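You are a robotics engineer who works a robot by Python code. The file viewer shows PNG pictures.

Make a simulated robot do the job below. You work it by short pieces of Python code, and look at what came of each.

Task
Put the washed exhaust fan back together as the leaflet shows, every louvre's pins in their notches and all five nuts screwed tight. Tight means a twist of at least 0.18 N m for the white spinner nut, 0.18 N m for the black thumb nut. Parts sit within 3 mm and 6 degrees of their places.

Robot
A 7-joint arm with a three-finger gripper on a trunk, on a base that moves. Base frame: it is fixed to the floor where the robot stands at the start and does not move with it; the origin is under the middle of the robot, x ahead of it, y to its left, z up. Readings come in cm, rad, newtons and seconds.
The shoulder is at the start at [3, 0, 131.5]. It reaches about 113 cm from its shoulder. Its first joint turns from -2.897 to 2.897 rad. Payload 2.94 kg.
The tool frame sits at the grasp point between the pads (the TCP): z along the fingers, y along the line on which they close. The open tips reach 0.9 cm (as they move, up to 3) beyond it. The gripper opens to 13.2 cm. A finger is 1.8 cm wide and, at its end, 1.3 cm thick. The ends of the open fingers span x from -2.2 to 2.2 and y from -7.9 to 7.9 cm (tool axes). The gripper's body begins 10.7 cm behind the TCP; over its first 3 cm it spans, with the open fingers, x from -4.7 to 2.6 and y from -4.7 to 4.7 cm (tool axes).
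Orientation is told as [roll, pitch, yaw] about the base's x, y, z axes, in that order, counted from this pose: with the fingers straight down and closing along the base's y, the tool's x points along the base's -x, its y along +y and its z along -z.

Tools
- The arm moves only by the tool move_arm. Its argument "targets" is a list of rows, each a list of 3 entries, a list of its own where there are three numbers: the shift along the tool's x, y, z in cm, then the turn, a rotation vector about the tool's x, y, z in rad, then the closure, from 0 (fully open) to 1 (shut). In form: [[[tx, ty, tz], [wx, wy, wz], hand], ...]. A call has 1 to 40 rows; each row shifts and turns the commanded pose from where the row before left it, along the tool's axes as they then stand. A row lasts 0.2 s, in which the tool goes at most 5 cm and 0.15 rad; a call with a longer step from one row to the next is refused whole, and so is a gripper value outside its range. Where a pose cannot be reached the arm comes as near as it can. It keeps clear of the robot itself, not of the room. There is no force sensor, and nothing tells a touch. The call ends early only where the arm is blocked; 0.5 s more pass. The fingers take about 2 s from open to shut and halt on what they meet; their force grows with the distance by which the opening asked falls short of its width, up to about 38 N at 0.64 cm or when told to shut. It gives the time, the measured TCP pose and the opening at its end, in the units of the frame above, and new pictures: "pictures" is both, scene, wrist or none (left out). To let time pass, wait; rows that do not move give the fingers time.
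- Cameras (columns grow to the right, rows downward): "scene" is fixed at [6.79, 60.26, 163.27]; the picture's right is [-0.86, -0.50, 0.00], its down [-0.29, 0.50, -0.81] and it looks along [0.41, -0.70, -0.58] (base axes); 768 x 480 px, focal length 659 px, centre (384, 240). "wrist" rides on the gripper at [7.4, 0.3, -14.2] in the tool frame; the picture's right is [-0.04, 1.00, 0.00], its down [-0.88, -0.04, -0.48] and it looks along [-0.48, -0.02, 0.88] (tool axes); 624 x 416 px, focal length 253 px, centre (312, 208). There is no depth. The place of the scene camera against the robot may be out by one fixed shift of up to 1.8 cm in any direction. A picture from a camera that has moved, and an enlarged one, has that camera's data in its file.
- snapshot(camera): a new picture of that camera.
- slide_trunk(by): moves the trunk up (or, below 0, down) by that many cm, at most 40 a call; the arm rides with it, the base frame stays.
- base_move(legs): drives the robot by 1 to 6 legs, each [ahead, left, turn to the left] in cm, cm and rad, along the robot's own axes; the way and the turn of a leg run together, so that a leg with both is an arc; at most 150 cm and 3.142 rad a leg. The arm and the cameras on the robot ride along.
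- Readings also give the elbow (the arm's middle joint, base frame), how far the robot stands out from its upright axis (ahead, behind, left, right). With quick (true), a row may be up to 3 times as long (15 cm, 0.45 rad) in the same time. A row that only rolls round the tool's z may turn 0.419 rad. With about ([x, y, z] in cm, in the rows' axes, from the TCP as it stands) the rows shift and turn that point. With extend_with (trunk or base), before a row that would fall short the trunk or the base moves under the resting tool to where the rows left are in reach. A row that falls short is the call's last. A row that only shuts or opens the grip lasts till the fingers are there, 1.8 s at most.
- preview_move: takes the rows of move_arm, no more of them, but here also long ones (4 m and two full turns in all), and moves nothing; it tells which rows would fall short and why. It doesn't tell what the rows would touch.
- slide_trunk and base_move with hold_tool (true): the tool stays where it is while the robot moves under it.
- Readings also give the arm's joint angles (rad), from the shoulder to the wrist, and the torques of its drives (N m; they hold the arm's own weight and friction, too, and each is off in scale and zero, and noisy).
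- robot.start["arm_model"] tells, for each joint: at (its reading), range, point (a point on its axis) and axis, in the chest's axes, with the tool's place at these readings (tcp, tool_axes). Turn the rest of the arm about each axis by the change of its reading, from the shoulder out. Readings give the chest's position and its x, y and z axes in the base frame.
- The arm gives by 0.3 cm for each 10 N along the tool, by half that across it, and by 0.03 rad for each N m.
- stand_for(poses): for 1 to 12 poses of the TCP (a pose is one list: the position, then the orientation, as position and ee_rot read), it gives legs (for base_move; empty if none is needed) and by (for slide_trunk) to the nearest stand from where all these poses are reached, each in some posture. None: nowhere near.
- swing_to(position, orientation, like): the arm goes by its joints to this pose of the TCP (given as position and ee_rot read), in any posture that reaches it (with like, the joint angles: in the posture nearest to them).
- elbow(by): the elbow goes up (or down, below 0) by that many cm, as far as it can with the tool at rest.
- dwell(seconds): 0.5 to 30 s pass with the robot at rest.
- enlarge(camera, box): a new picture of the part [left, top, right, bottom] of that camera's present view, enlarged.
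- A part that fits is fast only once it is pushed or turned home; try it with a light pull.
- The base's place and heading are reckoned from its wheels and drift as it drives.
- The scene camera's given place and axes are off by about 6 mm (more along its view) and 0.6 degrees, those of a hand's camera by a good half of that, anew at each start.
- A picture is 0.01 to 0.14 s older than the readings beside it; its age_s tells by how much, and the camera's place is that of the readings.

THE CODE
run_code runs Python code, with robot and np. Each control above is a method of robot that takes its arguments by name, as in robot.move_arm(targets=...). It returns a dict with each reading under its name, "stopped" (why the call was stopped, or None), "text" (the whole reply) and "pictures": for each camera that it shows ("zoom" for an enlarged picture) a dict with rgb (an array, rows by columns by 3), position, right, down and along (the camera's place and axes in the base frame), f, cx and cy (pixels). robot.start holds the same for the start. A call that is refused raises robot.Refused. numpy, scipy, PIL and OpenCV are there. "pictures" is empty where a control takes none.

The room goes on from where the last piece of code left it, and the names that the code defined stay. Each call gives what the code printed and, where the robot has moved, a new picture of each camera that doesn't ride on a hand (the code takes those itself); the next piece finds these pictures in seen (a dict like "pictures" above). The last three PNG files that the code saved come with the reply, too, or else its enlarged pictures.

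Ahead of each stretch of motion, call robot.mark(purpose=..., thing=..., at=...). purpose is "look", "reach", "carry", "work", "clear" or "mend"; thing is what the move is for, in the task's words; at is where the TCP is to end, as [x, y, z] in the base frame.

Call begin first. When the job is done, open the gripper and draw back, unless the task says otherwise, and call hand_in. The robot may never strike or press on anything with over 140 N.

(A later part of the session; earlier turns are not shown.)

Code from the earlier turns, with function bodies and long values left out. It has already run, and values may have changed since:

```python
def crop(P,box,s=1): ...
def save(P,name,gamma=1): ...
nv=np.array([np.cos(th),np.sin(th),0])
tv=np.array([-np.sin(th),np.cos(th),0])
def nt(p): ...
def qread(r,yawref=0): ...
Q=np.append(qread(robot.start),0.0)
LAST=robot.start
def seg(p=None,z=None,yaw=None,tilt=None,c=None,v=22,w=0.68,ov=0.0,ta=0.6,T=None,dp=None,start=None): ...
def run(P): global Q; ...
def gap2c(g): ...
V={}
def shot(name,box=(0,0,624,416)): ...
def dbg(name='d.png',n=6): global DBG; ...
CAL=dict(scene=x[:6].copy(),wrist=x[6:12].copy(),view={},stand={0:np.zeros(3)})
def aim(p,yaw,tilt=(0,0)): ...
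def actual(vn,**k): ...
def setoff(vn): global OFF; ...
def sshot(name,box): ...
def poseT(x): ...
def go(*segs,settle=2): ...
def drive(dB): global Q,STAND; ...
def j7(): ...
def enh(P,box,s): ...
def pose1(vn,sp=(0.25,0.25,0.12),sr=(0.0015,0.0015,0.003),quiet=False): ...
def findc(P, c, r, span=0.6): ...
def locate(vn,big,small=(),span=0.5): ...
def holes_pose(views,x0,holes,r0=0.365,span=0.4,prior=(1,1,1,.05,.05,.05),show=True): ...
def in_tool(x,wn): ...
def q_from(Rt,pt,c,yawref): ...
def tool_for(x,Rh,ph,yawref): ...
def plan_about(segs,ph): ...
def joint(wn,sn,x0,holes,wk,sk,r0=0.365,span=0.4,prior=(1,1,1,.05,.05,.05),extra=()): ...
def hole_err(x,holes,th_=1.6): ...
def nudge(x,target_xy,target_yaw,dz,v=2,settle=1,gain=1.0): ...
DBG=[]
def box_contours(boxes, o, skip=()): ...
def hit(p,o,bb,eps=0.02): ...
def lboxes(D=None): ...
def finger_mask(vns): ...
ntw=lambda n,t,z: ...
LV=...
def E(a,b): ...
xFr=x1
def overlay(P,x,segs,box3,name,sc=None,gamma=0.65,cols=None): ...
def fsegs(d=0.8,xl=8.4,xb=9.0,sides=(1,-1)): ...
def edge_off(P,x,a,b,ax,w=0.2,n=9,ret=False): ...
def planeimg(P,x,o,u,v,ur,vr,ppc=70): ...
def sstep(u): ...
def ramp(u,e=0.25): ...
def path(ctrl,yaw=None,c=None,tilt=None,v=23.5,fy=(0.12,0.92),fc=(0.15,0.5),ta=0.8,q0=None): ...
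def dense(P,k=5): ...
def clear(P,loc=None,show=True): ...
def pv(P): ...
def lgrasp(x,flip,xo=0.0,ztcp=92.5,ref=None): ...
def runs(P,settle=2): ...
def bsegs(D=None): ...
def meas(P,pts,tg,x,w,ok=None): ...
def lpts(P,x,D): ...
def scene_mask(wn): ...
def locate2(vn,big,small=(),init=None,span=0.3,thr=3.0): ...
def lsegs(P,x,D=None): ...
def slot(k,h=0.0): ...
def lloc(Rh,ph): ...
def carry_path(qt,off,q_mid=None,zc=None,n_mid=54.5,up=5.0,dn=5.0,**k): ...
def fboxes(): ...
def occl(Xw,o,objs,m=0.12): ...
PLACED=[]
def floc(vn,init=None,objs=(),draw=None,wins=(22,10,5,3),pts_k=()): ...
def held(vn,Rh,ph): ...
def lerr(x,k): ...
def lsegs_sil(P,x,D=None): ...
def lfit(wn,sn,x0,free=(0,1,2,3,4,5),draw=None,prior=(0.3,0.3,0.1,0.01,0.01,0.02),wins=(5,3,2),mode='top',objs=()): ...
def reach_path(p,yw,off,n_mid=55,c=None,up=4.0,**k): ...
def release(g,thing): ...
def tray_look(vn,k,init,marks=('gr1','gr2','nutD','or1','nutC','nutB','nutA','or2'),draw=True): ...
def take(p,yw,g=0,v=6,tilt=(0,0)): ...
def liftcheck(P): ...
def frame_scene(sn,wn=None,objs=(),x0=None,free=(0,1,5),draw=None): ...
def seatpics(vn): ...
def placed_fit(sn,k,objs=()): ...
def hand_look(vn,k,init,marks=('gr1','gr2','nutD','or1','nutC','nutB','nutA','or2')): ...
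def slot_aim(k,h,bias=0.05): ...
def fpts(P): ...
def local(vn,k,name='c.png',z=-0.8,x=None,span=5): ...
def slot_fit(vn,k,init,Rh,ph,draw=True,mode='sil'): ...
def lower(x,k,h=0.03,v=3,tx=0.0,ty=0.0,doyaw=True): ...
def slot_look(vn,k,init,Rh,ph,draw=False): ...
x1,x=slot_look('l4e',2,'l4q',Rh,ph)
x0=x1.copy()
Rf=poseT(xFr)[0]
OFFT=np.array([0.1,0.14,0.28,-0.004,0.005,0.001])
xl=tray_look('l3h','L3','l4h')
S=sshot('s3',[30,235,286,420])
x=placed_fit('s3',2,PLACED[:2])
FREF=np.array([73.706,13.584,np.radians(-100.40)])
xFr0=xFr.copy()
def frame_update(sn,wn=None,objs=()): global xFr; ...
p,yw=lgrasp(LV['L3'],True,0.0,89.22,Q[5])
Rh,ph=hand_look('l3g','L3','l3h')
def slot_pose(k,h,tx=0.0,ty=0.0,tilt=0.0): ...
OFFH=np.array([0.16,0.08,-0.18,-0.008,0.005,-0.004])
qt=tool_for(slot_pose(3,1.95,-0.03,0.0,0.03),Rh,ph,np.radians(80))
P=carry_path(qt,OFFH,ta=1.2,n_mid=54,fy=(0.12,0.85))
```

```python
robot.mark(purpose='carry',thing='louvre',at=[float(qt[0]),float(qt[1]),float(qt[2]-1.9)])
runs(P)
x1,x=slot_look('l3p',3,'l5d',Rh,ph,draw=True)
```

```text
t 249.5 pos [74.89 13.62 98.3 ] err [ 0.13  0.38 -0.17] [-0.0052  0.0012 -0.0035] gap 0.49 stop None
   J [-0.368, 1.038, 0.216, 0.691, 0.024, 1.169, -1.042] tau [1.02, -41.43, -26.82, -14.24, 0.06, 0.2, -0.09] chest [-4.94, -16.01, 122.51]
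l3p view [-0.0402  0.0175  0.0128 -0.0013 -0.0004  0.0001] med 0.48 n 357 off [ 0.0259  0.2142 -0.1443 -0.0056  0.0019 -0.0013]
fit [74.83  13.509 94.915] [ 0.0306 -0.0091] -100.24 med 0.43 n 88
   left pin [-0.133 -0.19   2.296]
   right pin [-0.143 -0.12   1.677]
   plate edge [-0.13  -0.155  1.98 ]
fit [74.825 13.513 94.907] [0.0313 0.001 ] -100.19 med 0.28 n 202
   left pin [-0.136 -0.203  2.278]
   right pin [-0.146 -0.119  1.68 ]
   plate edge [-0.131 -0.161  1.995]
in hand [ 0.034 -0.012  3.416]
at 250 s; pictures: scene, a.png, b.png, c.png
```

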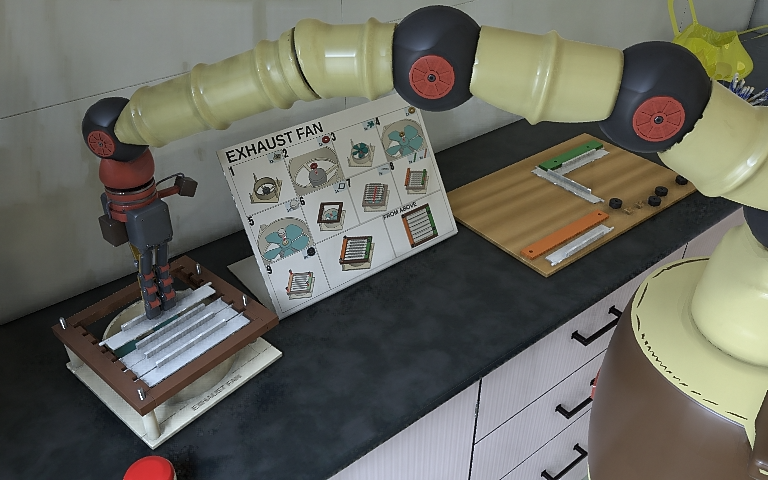

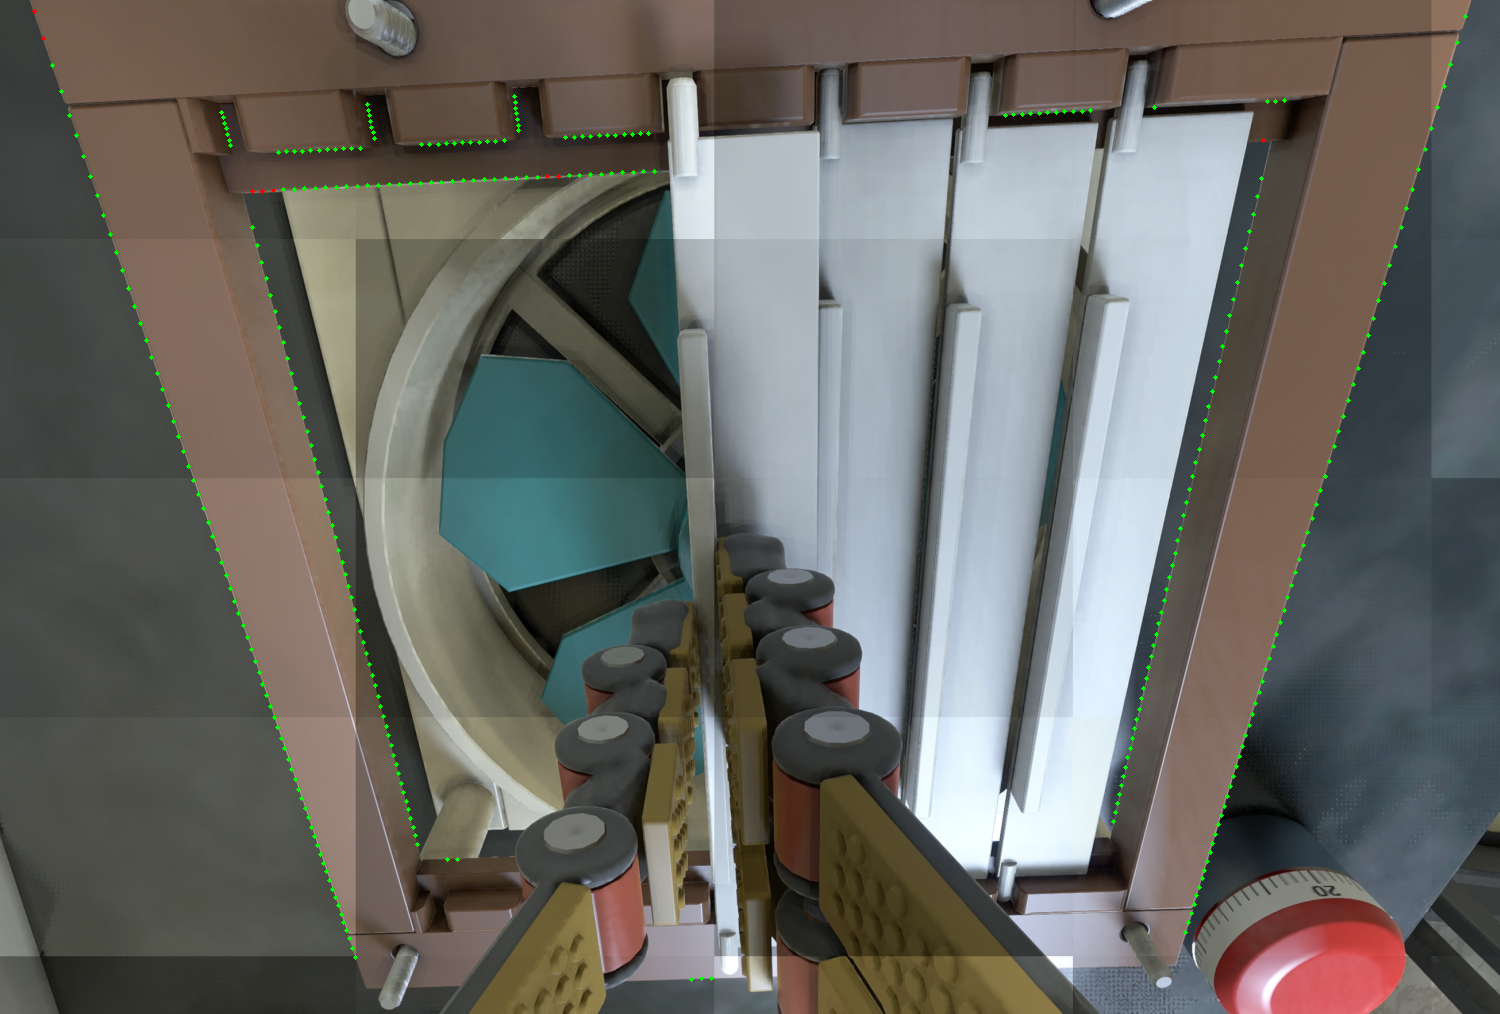

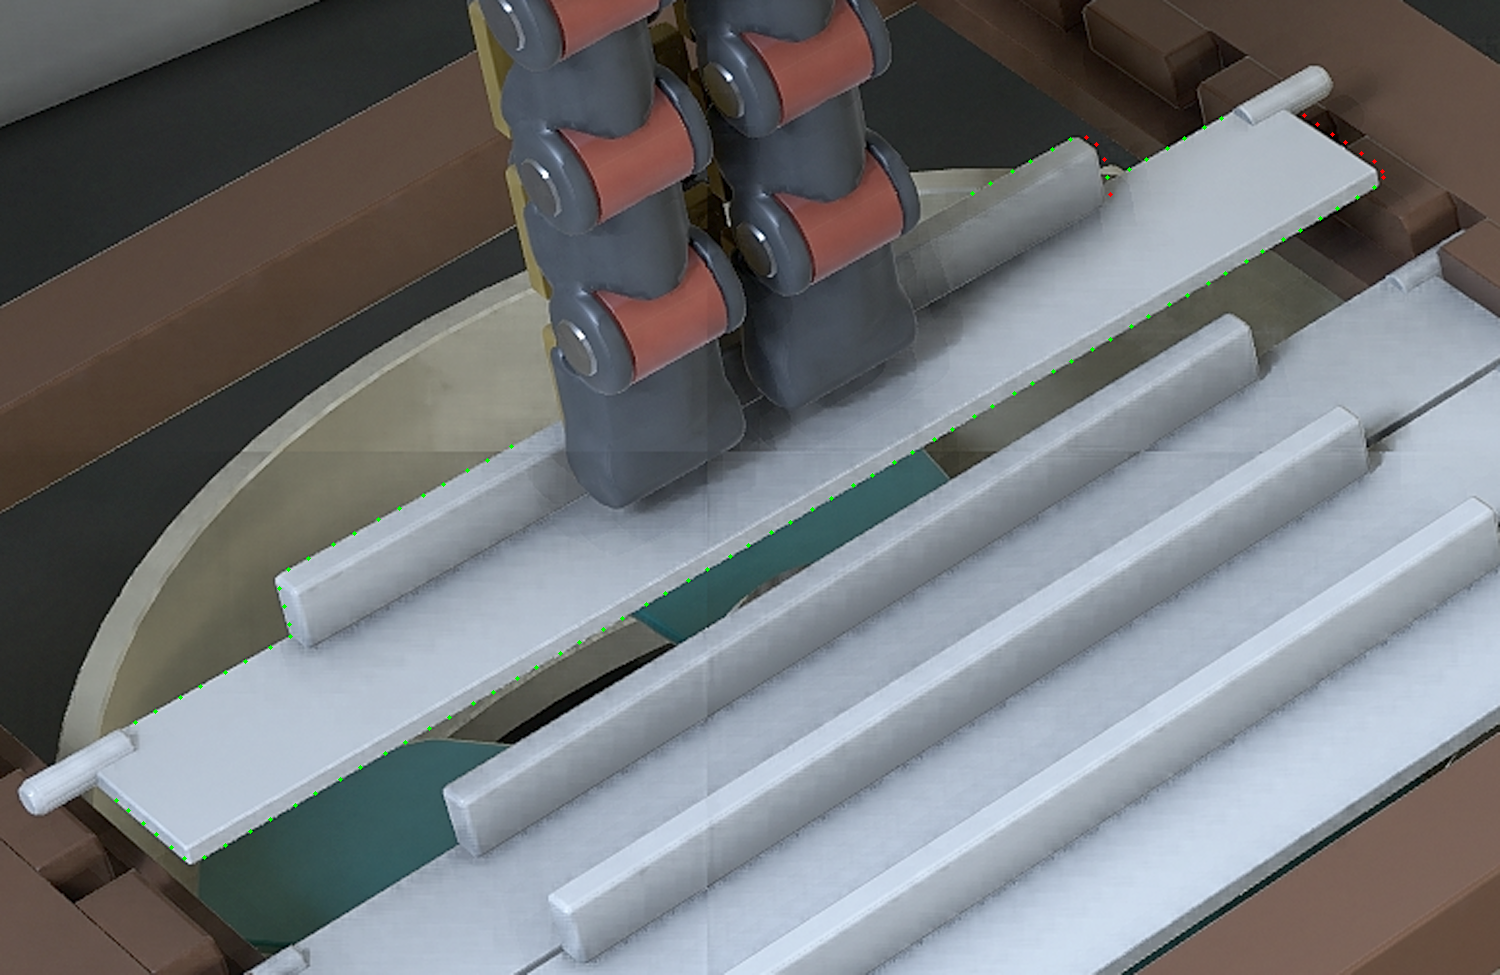

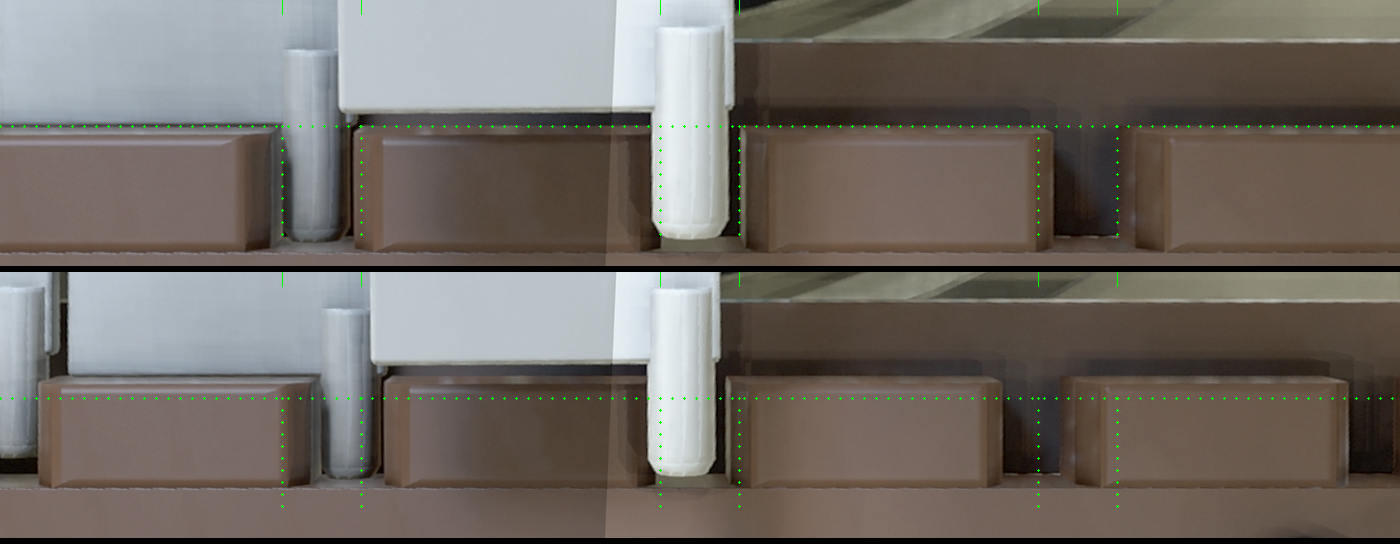

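```python
def hook(vn,x,k,hend=0.1,ty=0.03,push=0.16,tend=0.006):
    setoff(vn); Rh_,ph_=in_tool(x,vn); Rf=poseT(xFr)[0]; Rx,tx_=poseT(x); tl=-(Rf.T@Rx)[2,0]; roll=(Rf.T@Rx)[2,1]; d=Rf.T@(tx_-slot(k)[:3]); dyaw=(xFr[5]-x[5]+np.pi)%(2*np.pi)-np.pi
    print('tilt',round(tl,4),'d',d.round(3),'dyaw',round(dyaw,4)); q0=tool_for(x,Rh_,ph_,Q[5]); dyaw=dyaw if abs(dyaw)>0.002 else 0.0
    def qq(h,tx,ty_,dt,fy=1.0):
        s=x.copy(); s[:3]=slot(k)[:3]+Rf@[tx,ty_,h]; s[3:5]+=(dt*Rf[:,1])[:2]; s[5]+=dyaw*fy; q=Q.copy(); q[:6]+=(tool_for(s,Rh_,ph_,Q[5])-q0)[:6]; return q
    x1_=min(d[0],-0.03) if d[0]>-0.12 else -0.10; h0=d[2]
    Wp=[qq(h0-0.08,(d[0]+x1_)/2,(d[1]+ty)/2,0,0.5),qq(h0-0.3,x1_,ty,0),qq((h0-0.3+0.86)/2-0.03,x1_,ty,0),qq(0.88,max(x1_,-0.06),ty,0),qq(0.77,push*0.55,ty,0),qq(0.70,push,ty,0),qq(0.42,push,ty,0),qq(max(0.22,hend+0.08),push*0.8,ty*0.5,(tend-tl)*0.55),qq(hend,push*0.55,ty*0.3,tend-tl)]
    e0=qread(LAST,Q[5])-Q[:6]; run(np.array(Wp)); print('change of error',(qread(LAST,Q[5])-Q[:6]-e0).round(3)); return Rh_,ph_
Rh,ph=hook('l3p',x,3)
x1,x=slot_look('l3d',3,'l3p',Rh,ph); save(crop(V['s_l3d'],[100,100,1536,1120],1.0),'b.png',0.8)
```

```text
OFF [ 0.0259  0.2142 -0.1443 -0.0056  0.0019 -0.0013]
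tilt 0.0318 d [-0.141 -0.161  1.979] dyaw -0.0046
t 251.7 pos [75.2  13.36 96.42] err [ 0.3   0.29 -0.17] [-0.0072  0.0024 -0.005 ] gap 0.49 stop None
   J [-0.372, 1.087, 0.201, 0.656, -0.002, 1.185, -1.023] tau [2.87, -44.35, -27.15, -15.57, -0.58, -0.68, -0.31] chest [-4.79, -15.92, 122.63]
change of error [ 0.167 -0.088 -0.002 -0.002  0.001 -0.001]
l3d view [-0.0711 -0.0859  0.0232 -0.0027  0.0003 -0.0003] med 0.49 n 358 off [ 0.0964  0.2062 -0.1242 -0.0093  0.0039 -0.0007]
fit [75.023 13.263 93.049] [0.0022 0.0076] -100.57 med 0.58 n 88
   left pin [0.066 0.098 0.138]
   right pin [0.066 0.059 0.102]
   plate edge [0.062 0.079 0.14 ]
fit [75.01  13.262 93.137] [0.0086 0.0254] -100.43 med 0.29 n 123
   left pin [0.07  0.063 0.256]
   right pin [0.07  0.069 0.161]
   plate edge [0.071 0.066 0.27 ]
in hand [ 0.007 -0.003  3.328]
at 252 s; pictures: scene, c.png, b.png
```

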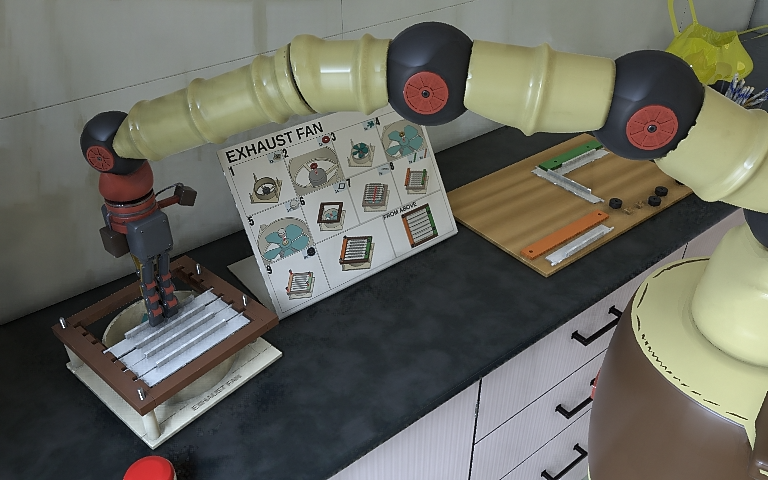

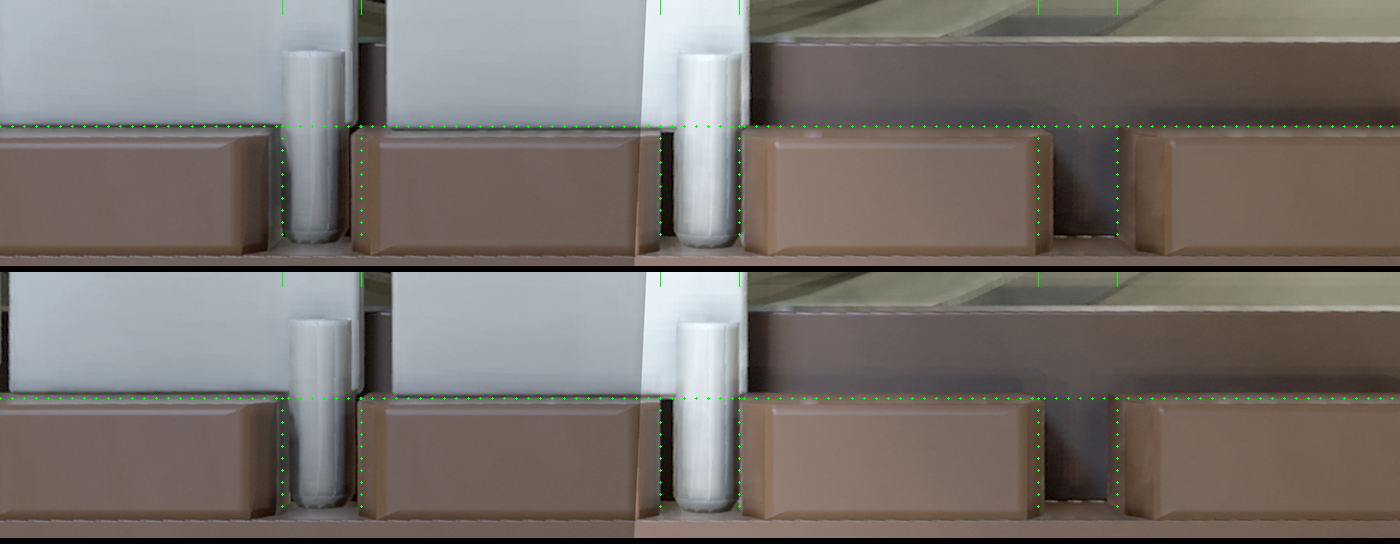

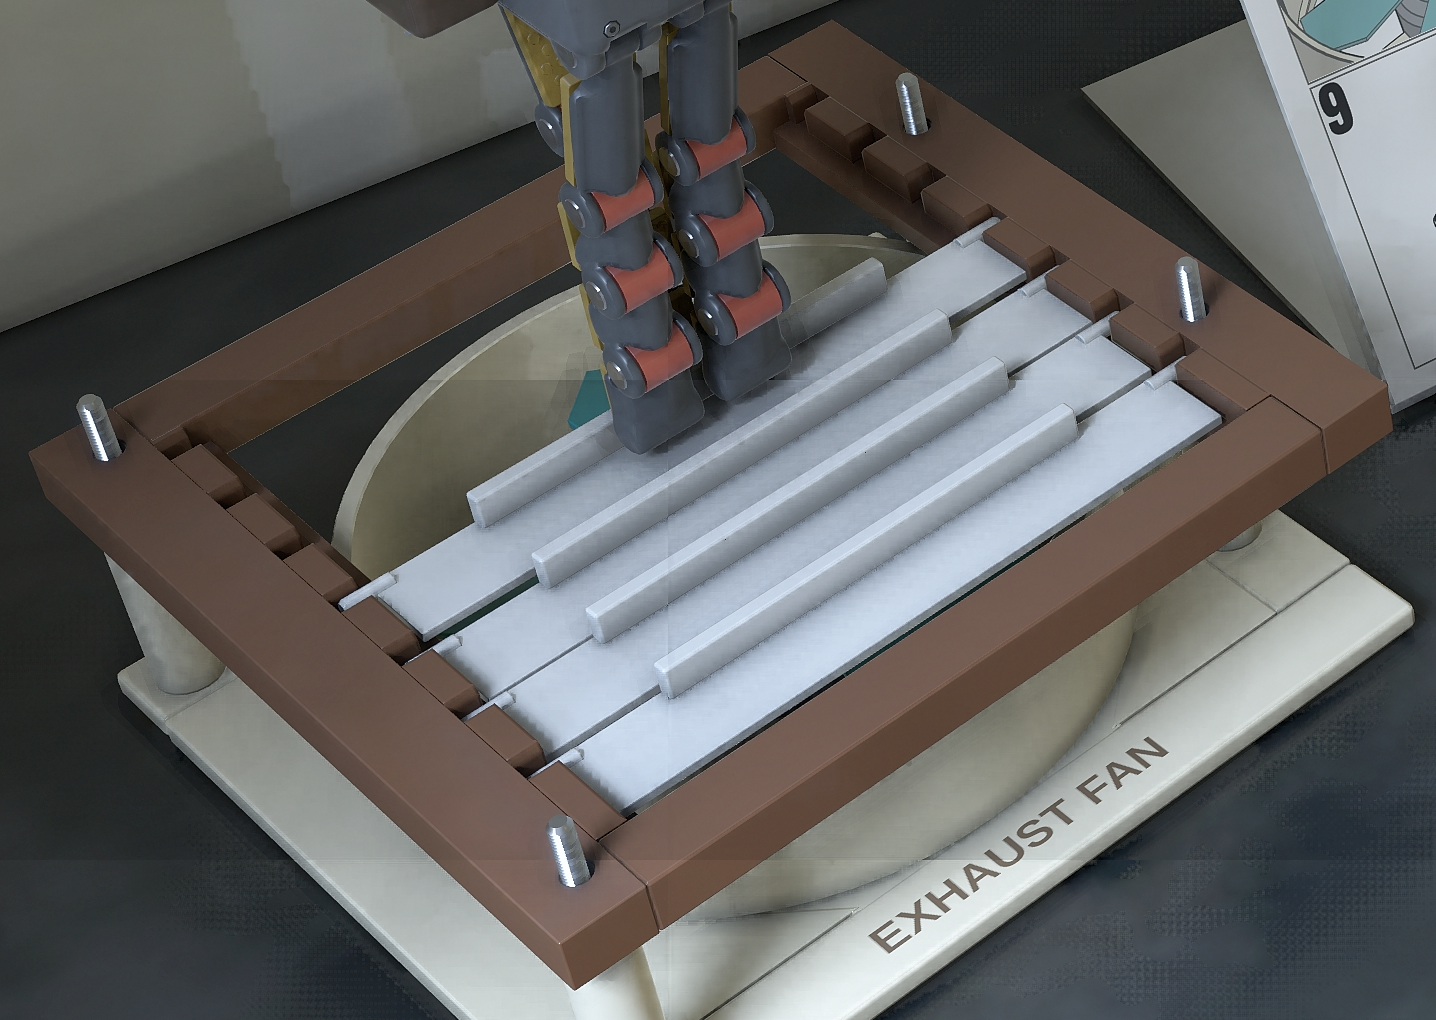

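```python
PLACED.append((slot(3)+np.r_[poseT(xFr)[0]@[0.07,0.03,0],0,0,0],lboxes()))
OFFT=np.array([0.09,0.16,0.28,-0.002,0.003,-0.002])
release(1.35,'louvre')
p,yw=lgrasp(LV['L6'],True,1.5,91.6,Q[5]); print(np.degrees(yw),nt(p))
P=reach_path(p,yw,OFFT,ta=1.1,up=5); clear(P,show=False); liftcheck(P)
robot.mark(purpose='reach',thing='louvre',at=[float(p[0]),float(p[1]),89.5])
runs(P,1)
xl=tray_look('l6h','L6','l5h'); S=sshot('s4',[30,235,286,420]); save(crop(S,[100,100,1536,1120],1.0),'b.png',0.8); dbg()
frame_update('s4'); x=placed_fit('s4',3,PLACED[:3])
```

```text
t 252.7 pos [75.21 13.31 96.43] err [ 0.31  0.24 -0.16] [-0.0072  0.0024 -0.003 ] gap 1.27 stop None
   J [-0.374, 1.087, 0.202, 0.658, -0.002, 1.183, -1.023] tau [1.12, -43.17, -26.22, -14.5, 0.0, 0.11, -0.09] chest [-4.84, -15.91, 122.61]
68.46181004418361 [ 65.06 -64.88  91.6 ]
30 rows; leaflet 5.89 studs {'sFL': 10.72, 'sNL': 12.6, 'sFR': 7.39, 'sNR': 2.87}
at + 1.5 lateral 0.09 yaw 0.0
at + 3 lateral 0.72 yaw -0.0
t 259.8 pos [ 37.2  -83.55  91.77] err [-0.2   0.5   0.45] [-0.0055  0.0022 -0.0029] gap 1.27 stop None
   J [1.026, 0.934, 0.353, 0.867, 0.0, 0.979, -2.227] tau [0.9, -40.58, -25.43, -13.39, -0.09, 0.16, 0.04] chest [-5.3, -16.97, 122.54]
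l6h noise [-0.0707 -0.0994 -0.0497 -0.0004  0.0002  0.0009] res {'gr2': 0.1, 'nutD': 0.2, 'nutC': 0.1, 'nutB': 0.1}
off [ 0.0023  0.2032  0.3854 -0.0046  0.0022 -0.0033]
fit [ 38.056 -82.499  85.85 ] [0. 0.] -111.74 med 0.25 n 251
moved [ 0.008 -0.001  0.     0.     0.    -0.003]
fit [73.721 13.563 93.728] [-0.0014 -0.0006] -100.48 med 0.25 n 381
frame [73.696 13.571 93.728] -100.48
fit [75.019 13.286 92.929] [0. 0.] -100.49 med 0.02 n 66
   left pin [0.038 0.053 0.011]
   right pin [ 0.038  0.05  -0.011]
   plate edge [0.038 0.051 0.002]
at 260 s; pictures: scene, a.png, b.png, d.png
```

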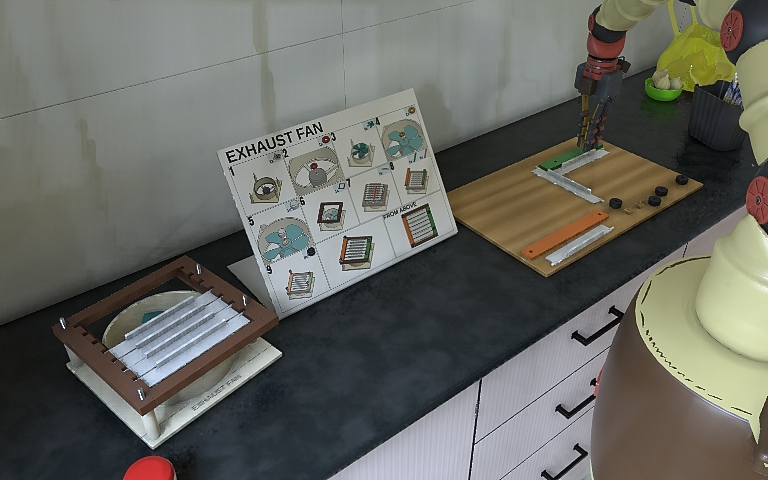

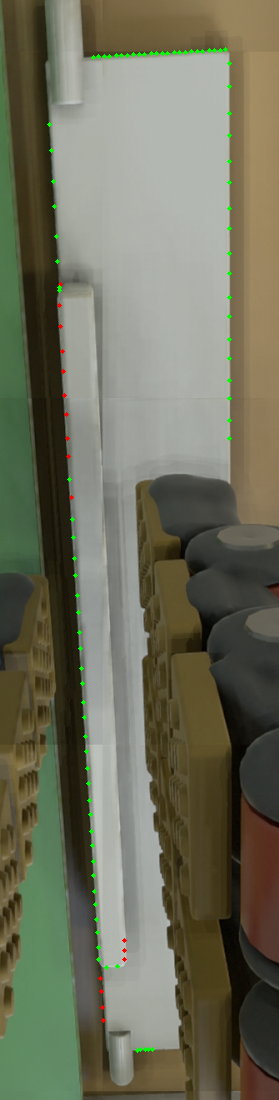

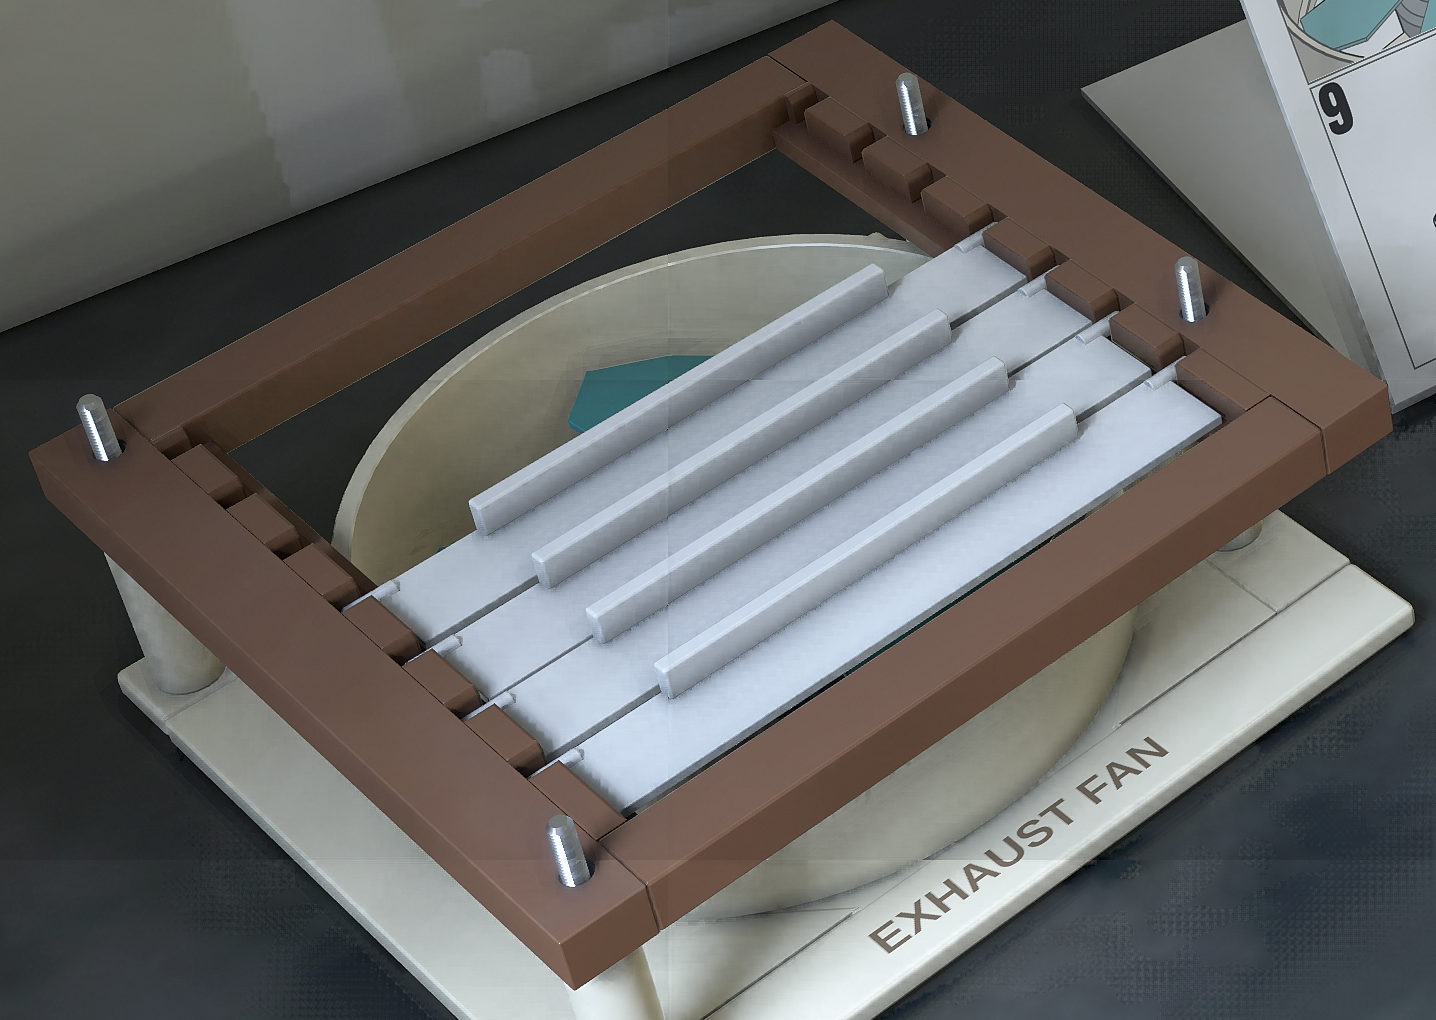

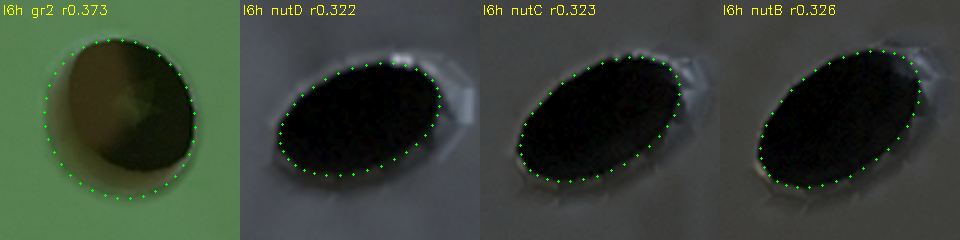

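```python
LV['L6']=xl; setoff('l6h')
p,yw=lgrasp(LV['L6'],True,1.5,89.55,Q[5]); a=aim(p,yw); print((a['p']-Q[:3]).round(2))
go(seg(p=a['p'][:2],yaw=a['yaw'],v=3),seg(z=a['p'][2],v=5,start=0.05),settle=0)
shot('l6i'); DBG.clear(); locate2('l6i',['gr2','nutD','nutC','nutB'],init='l6h'); print(actual('l6i').round(3),p)
S=sshot('s_l6i',[550,120,630,180]); save(crop(S,[0,0,480,360],3),'a.png',0.8)
```

```text
OFF [ 0.0023  0.2032  0.3854 -0.0046  0.0022 -0.0033]
[ 0.09 -0.04 -2.16]
t 261.1 pos [ 37.56 -83.6   89.69] err [0.07 0.49 0.53] [-0.0046  0.0019 -0.0007] gap 1.27 stop None
   J [1.025, 0.969, 0.353, 0.848, 0.0, 0.965, -2.225] tau [1.23, -41.33, -25.83, -13.05, 0.05, 0.08, -0.05] chest [-5.29, -16.99, 122.54]
l6i noise [ 0.04   -0.0262  0.0326 -0.0007  0.0006  0.0009] res {'gr2': 0.2, 'nutD': 0.5, 'nutC': 0.2, 'nutB': 0.4}
off [ 0.1182  0.1406  0.4976 -0.0038  0.0024 -0.001 ]
[ 37.607 -83.951  89.662  -0.002  -0.001   1.194] [ 37.49107294 -83.88868305  89.55      ]
at 261 s; pictures: scene, a.png
```

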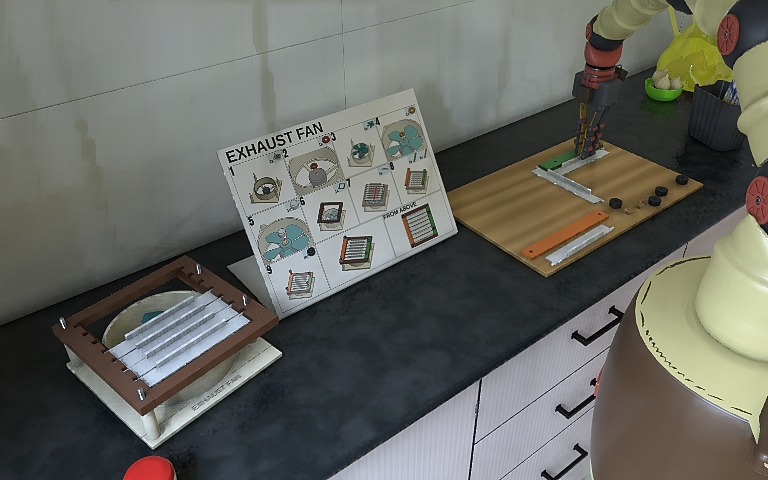

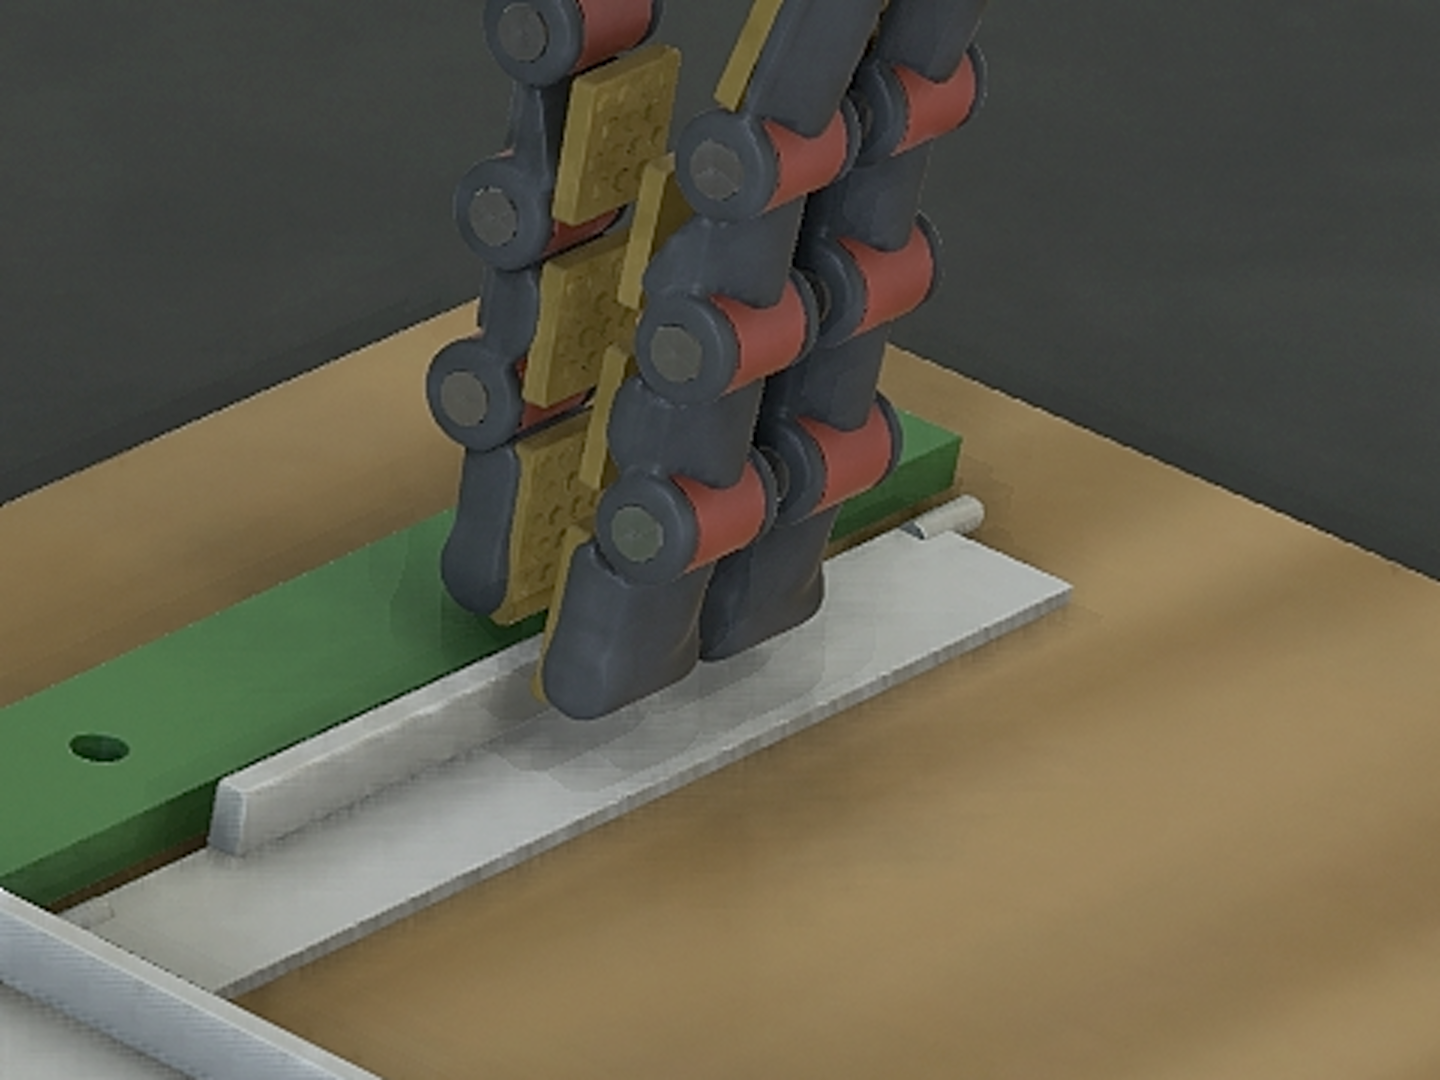

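```python
G1=Q.copy(); G1[2]-=0.09; G1[6]=gap2c(1.0); G2=G1.copy(); G2[2]-=0.09; G2[6]=gap2c(0.75); G3=G2.copy(); G3[6]=1.0
run(np.array([G1,G2,G3]))
Rh,ph=hand_look('l6g','L6','l6i'); print(CAL['view']['l6g'])
```

```text
t 262.4 pos [ 37.45 -83.63  89.47] err [-0.04  0.46  0.49] [ 0.      0.0054 -0.0017] gap 0.48 stop None
   J [1.026, 0.976, 0.349, 0.841, 0.0, 0.97, -2.225] tau [1.68, -39.09, -25.09, -13.18, 0.02, 0.31, -0.12] chest [-5.3, -16.96, 122.55]
l6g noise [ 0.0438 -0.0948 -0.0261 -0.0006  0.0001 -0.0001] res {'gr2': 0.1, 'nutD': 0.2, 'nutC': 0.2, 'nutB': 0.3}
off [ 0.0294  0.0914  0.4493 -0.0004  0.0067 -0.0007]
fit [ 38.106 -82.573  85.85 ] [0. 0.] -111.78 med 0.38 n 83
fit [ 38.098 -82.569  85.832] [0.0025 0.0098] -111.73 med 0.24 n 220
in hand [-1.543 -0.036  3.584] [[1.0, 0.0034, -0.0002], [0.0034, -1.0, 0.004], [-0.0001, -0.004, -1.0]] tcp [ 37.518 -84.     89.434   0.002   0.004   1.194]
[ 0.04379428 -0.0948317  -0.02605554 -0.0006115   0.00009847 -0.00007709]
at 262 s; pictures: scene, a.png, b.png
```

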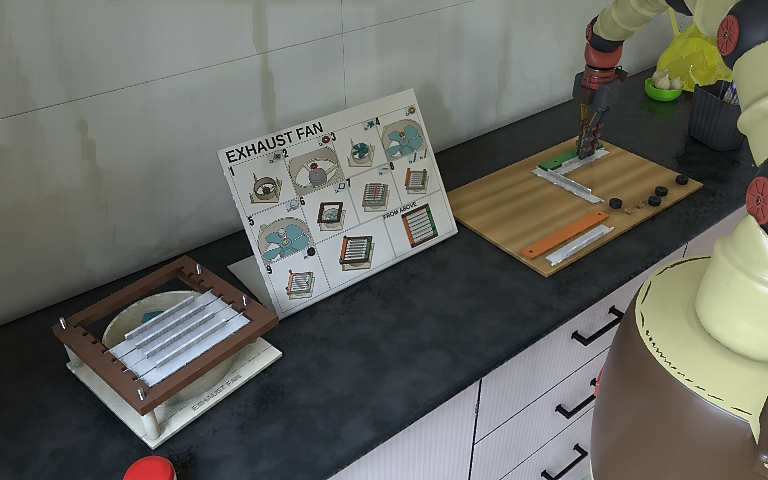

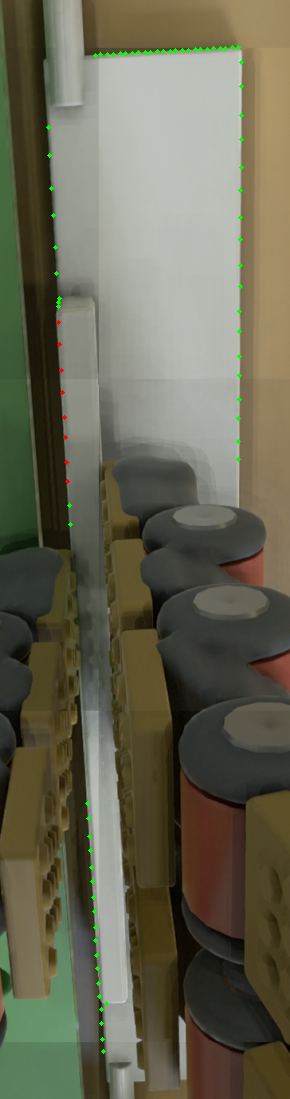

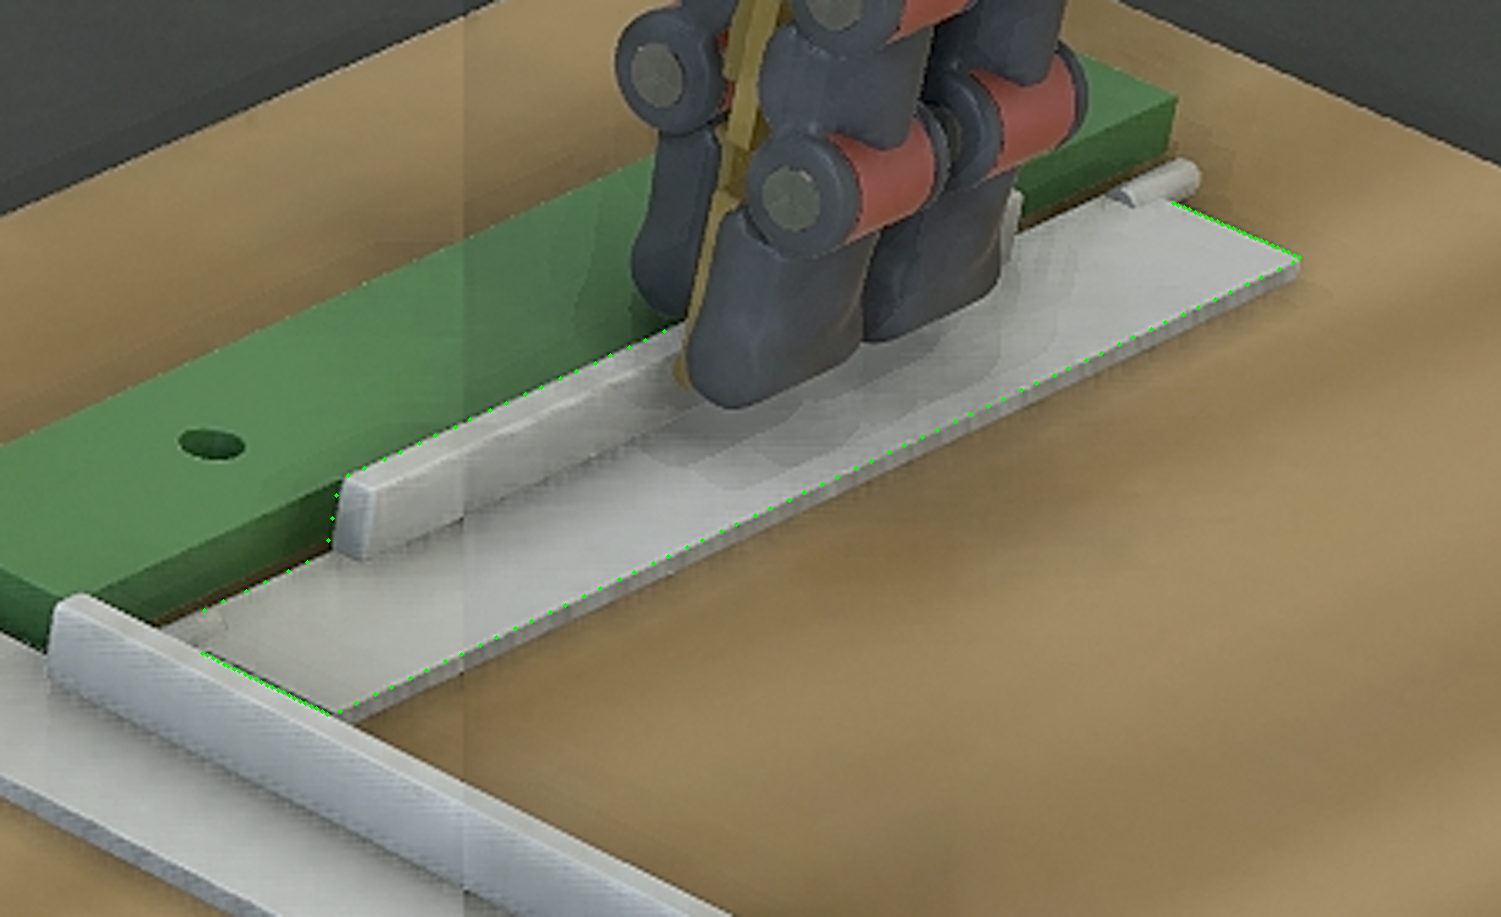

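```python
qt=tool_for(slot_pose(6,1.95,-0.06,0.0,0.03),Rh,ph,np.radians(80)); print(qt.round(3),nt(qt[:3])); OFF=OFFH.copy()
q=Q[:3]; n0,t0,_=nt(q); pe=ntw(57.5,23,102.3)
P=path([q+[0,0,3],q+[0,0,6.5],ntw(59.5,-46,98.3),ntw(55.5,-20,101),ntw(56,5,102),pe],yaw=qt[5]-OFFH[5],tilt=qt[3:5]-OFFH[3:5],ta=1.1); clear(P,lloc(Rh,ph)); liftcheck(P)
robot.mark(purpose='carry',thing='louvre',at=[float(qt[0]),float(qt[1]),float(qt[2]-1.8)])
runs(P,0)
print(LAST['stands out'],LAST['robot x, y, heading'],nt([*LAST['robot x, y, heading'][:2],0]))
W=shot('l6m'); save(crop(W,[0,0,3744,2496],0.35),'a.png',0.8)
```

```text
[82.632 10.304 98.424  0.029 -0.002  1.391  1.   ] [73.45 39.23 98.42]
26 rows; leaflet 7.15 studs {'sFL': 23.89, 'sNL': 14.04, 'sFR': 13.24, 'sNR': 3.98}
[[65.1, -65.1, 89.1, 68.5], [65.1, -64.9, 91.8, 68.5], [63.5, -59.6, 95.8, 68.8], [61.2, -50.9, 97.5, 70.0], [59.2, -42.0, 98.6, 71.3], [57.7, -32.9, 99.6, 72.6], [56.7, -23.8, 100.4, 73.9], [56.2, -14.6, 101.0, 75.2], [56.0, -5.4, 101.5, 76.5], [56.3, 3.8, 101.8, 77.8], [56.8, 12.9, 102.1, 79.1], [57.3, 20.2, 102.3, 79.9], [57.5, 22.9, 102.3, 79.9]]
at + 1.5 lateral 0.07 yaw 0.0
at + 3 lateral 0.33 yaw 0.0
t 268.7 pos [ 62.16   1.14 102.1 ] err [ 0.24  0.27 -0.2 ] [-0.0054  0.0074 -0.0082] gap 0.48 stop None
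   J [-0.26, 0.487, 0.48, 1.271, 0.04, 0.89, -1.159] tau [1.27, -31.64, -24.15, -13.39, -0.03, 0.27, -0.04] chest [-5.05, -16.08, 122.49]
[73.6, 29.3, 27.1, 27.3] [-5.34, -16.61, -0.002] [  0.97 -17.42   0.  ]
at 269 s; pictures: scene, a.png
```

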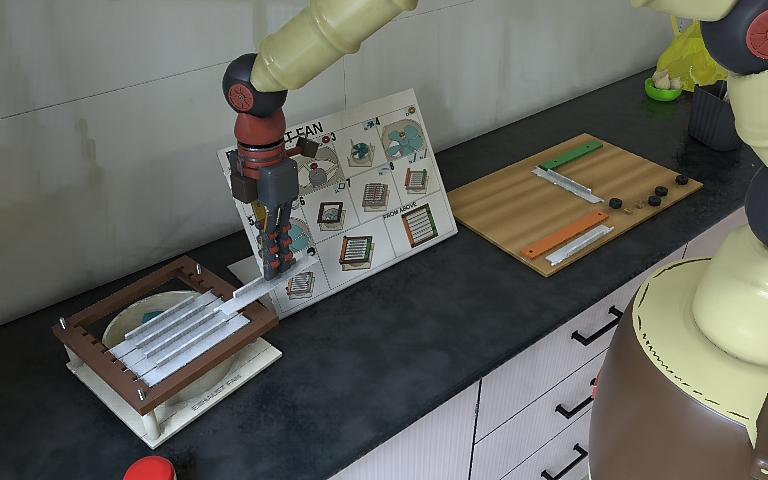

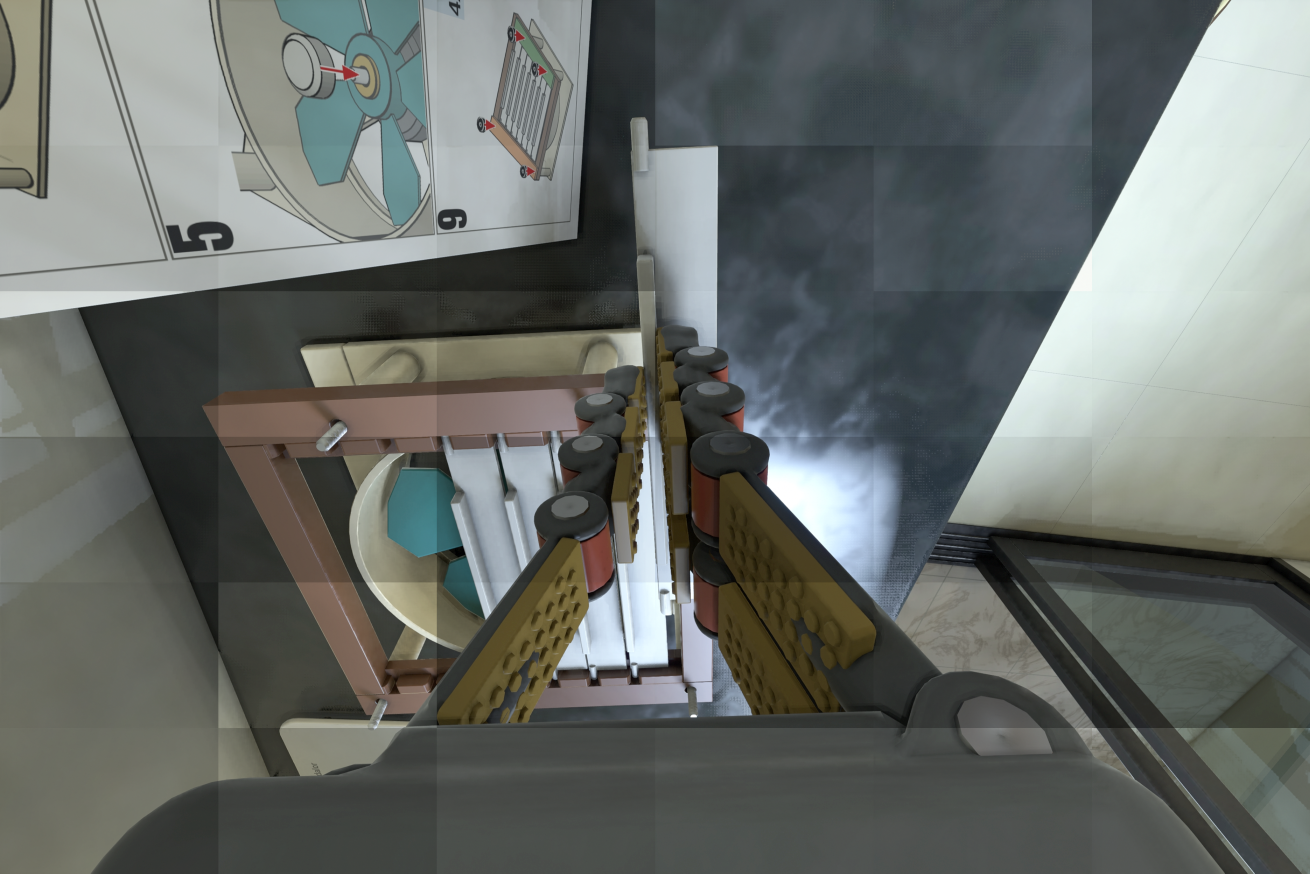

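```python
floc('l6m',init='l3p',objs=[(lambda:held('l6m',Rh,ph),lboxes())],wins=(22,12,7,4,3)); off_before=actual('l6m')-V['l6m']['Q'][:6]
r=drive(9.5*tv[:2]-0.1*nv[:2])
W=shot('l6n'); floc('l6n',init='l6m',objs=[(lambda:held('l6n',Rh,ph),lboxes())],wins=(40,22,12,7,4,3),draw='a.png')
print(off_before.round(4),CAL['stand'])
```

```text
l6m view [ 0.2195 -0.0775 -0.1204  0.0001 -0.0014  0.0015] med 0.15 n 268 off [ 0.1673  0.2191 -0.199  -0.0035  0.007  -0.0057]
[ -5.34  -16.61   -0.002] [-2.28  -7.64  -0.003] [ 0.61 -7.95  0.  ]
t 270.5 pos [ 65.48  10.07 102.22] err [ 0.48  0.3  -0.08] [-0.0046  0.0012 -0.0063] gap 0.48 stop None
   J [-0.26, 0.482, 0.482, 1.274, 0.04, 0.883, -1.161] tau [1.26, -32.33, -23.01, -12.6, 0.15, 0.13, -0.09] chest [-1.69, -7.34, 122.58]
l6n view [ 0.0461  0.269   0.0323 -0.003  -0.     -0.0016] med 0.27 n 301 off [ 0.2964  0.4053 -0.124  -0.0066  0.0035 -0.0043]
[ 0.1673  0.2191 -0.199  -0.0035  0.007  -0.0057] {0: array([0., 0., 0.]), 1: array([-0.08058469, -0.26411762,  0.00005108]), 2: array([-0.16813067, -0.20321983,  0.00178025]), 3: array([-0.16813067, -0.20321983,  0.00178025])}
at 270 s; pictures: scene, a.png
```

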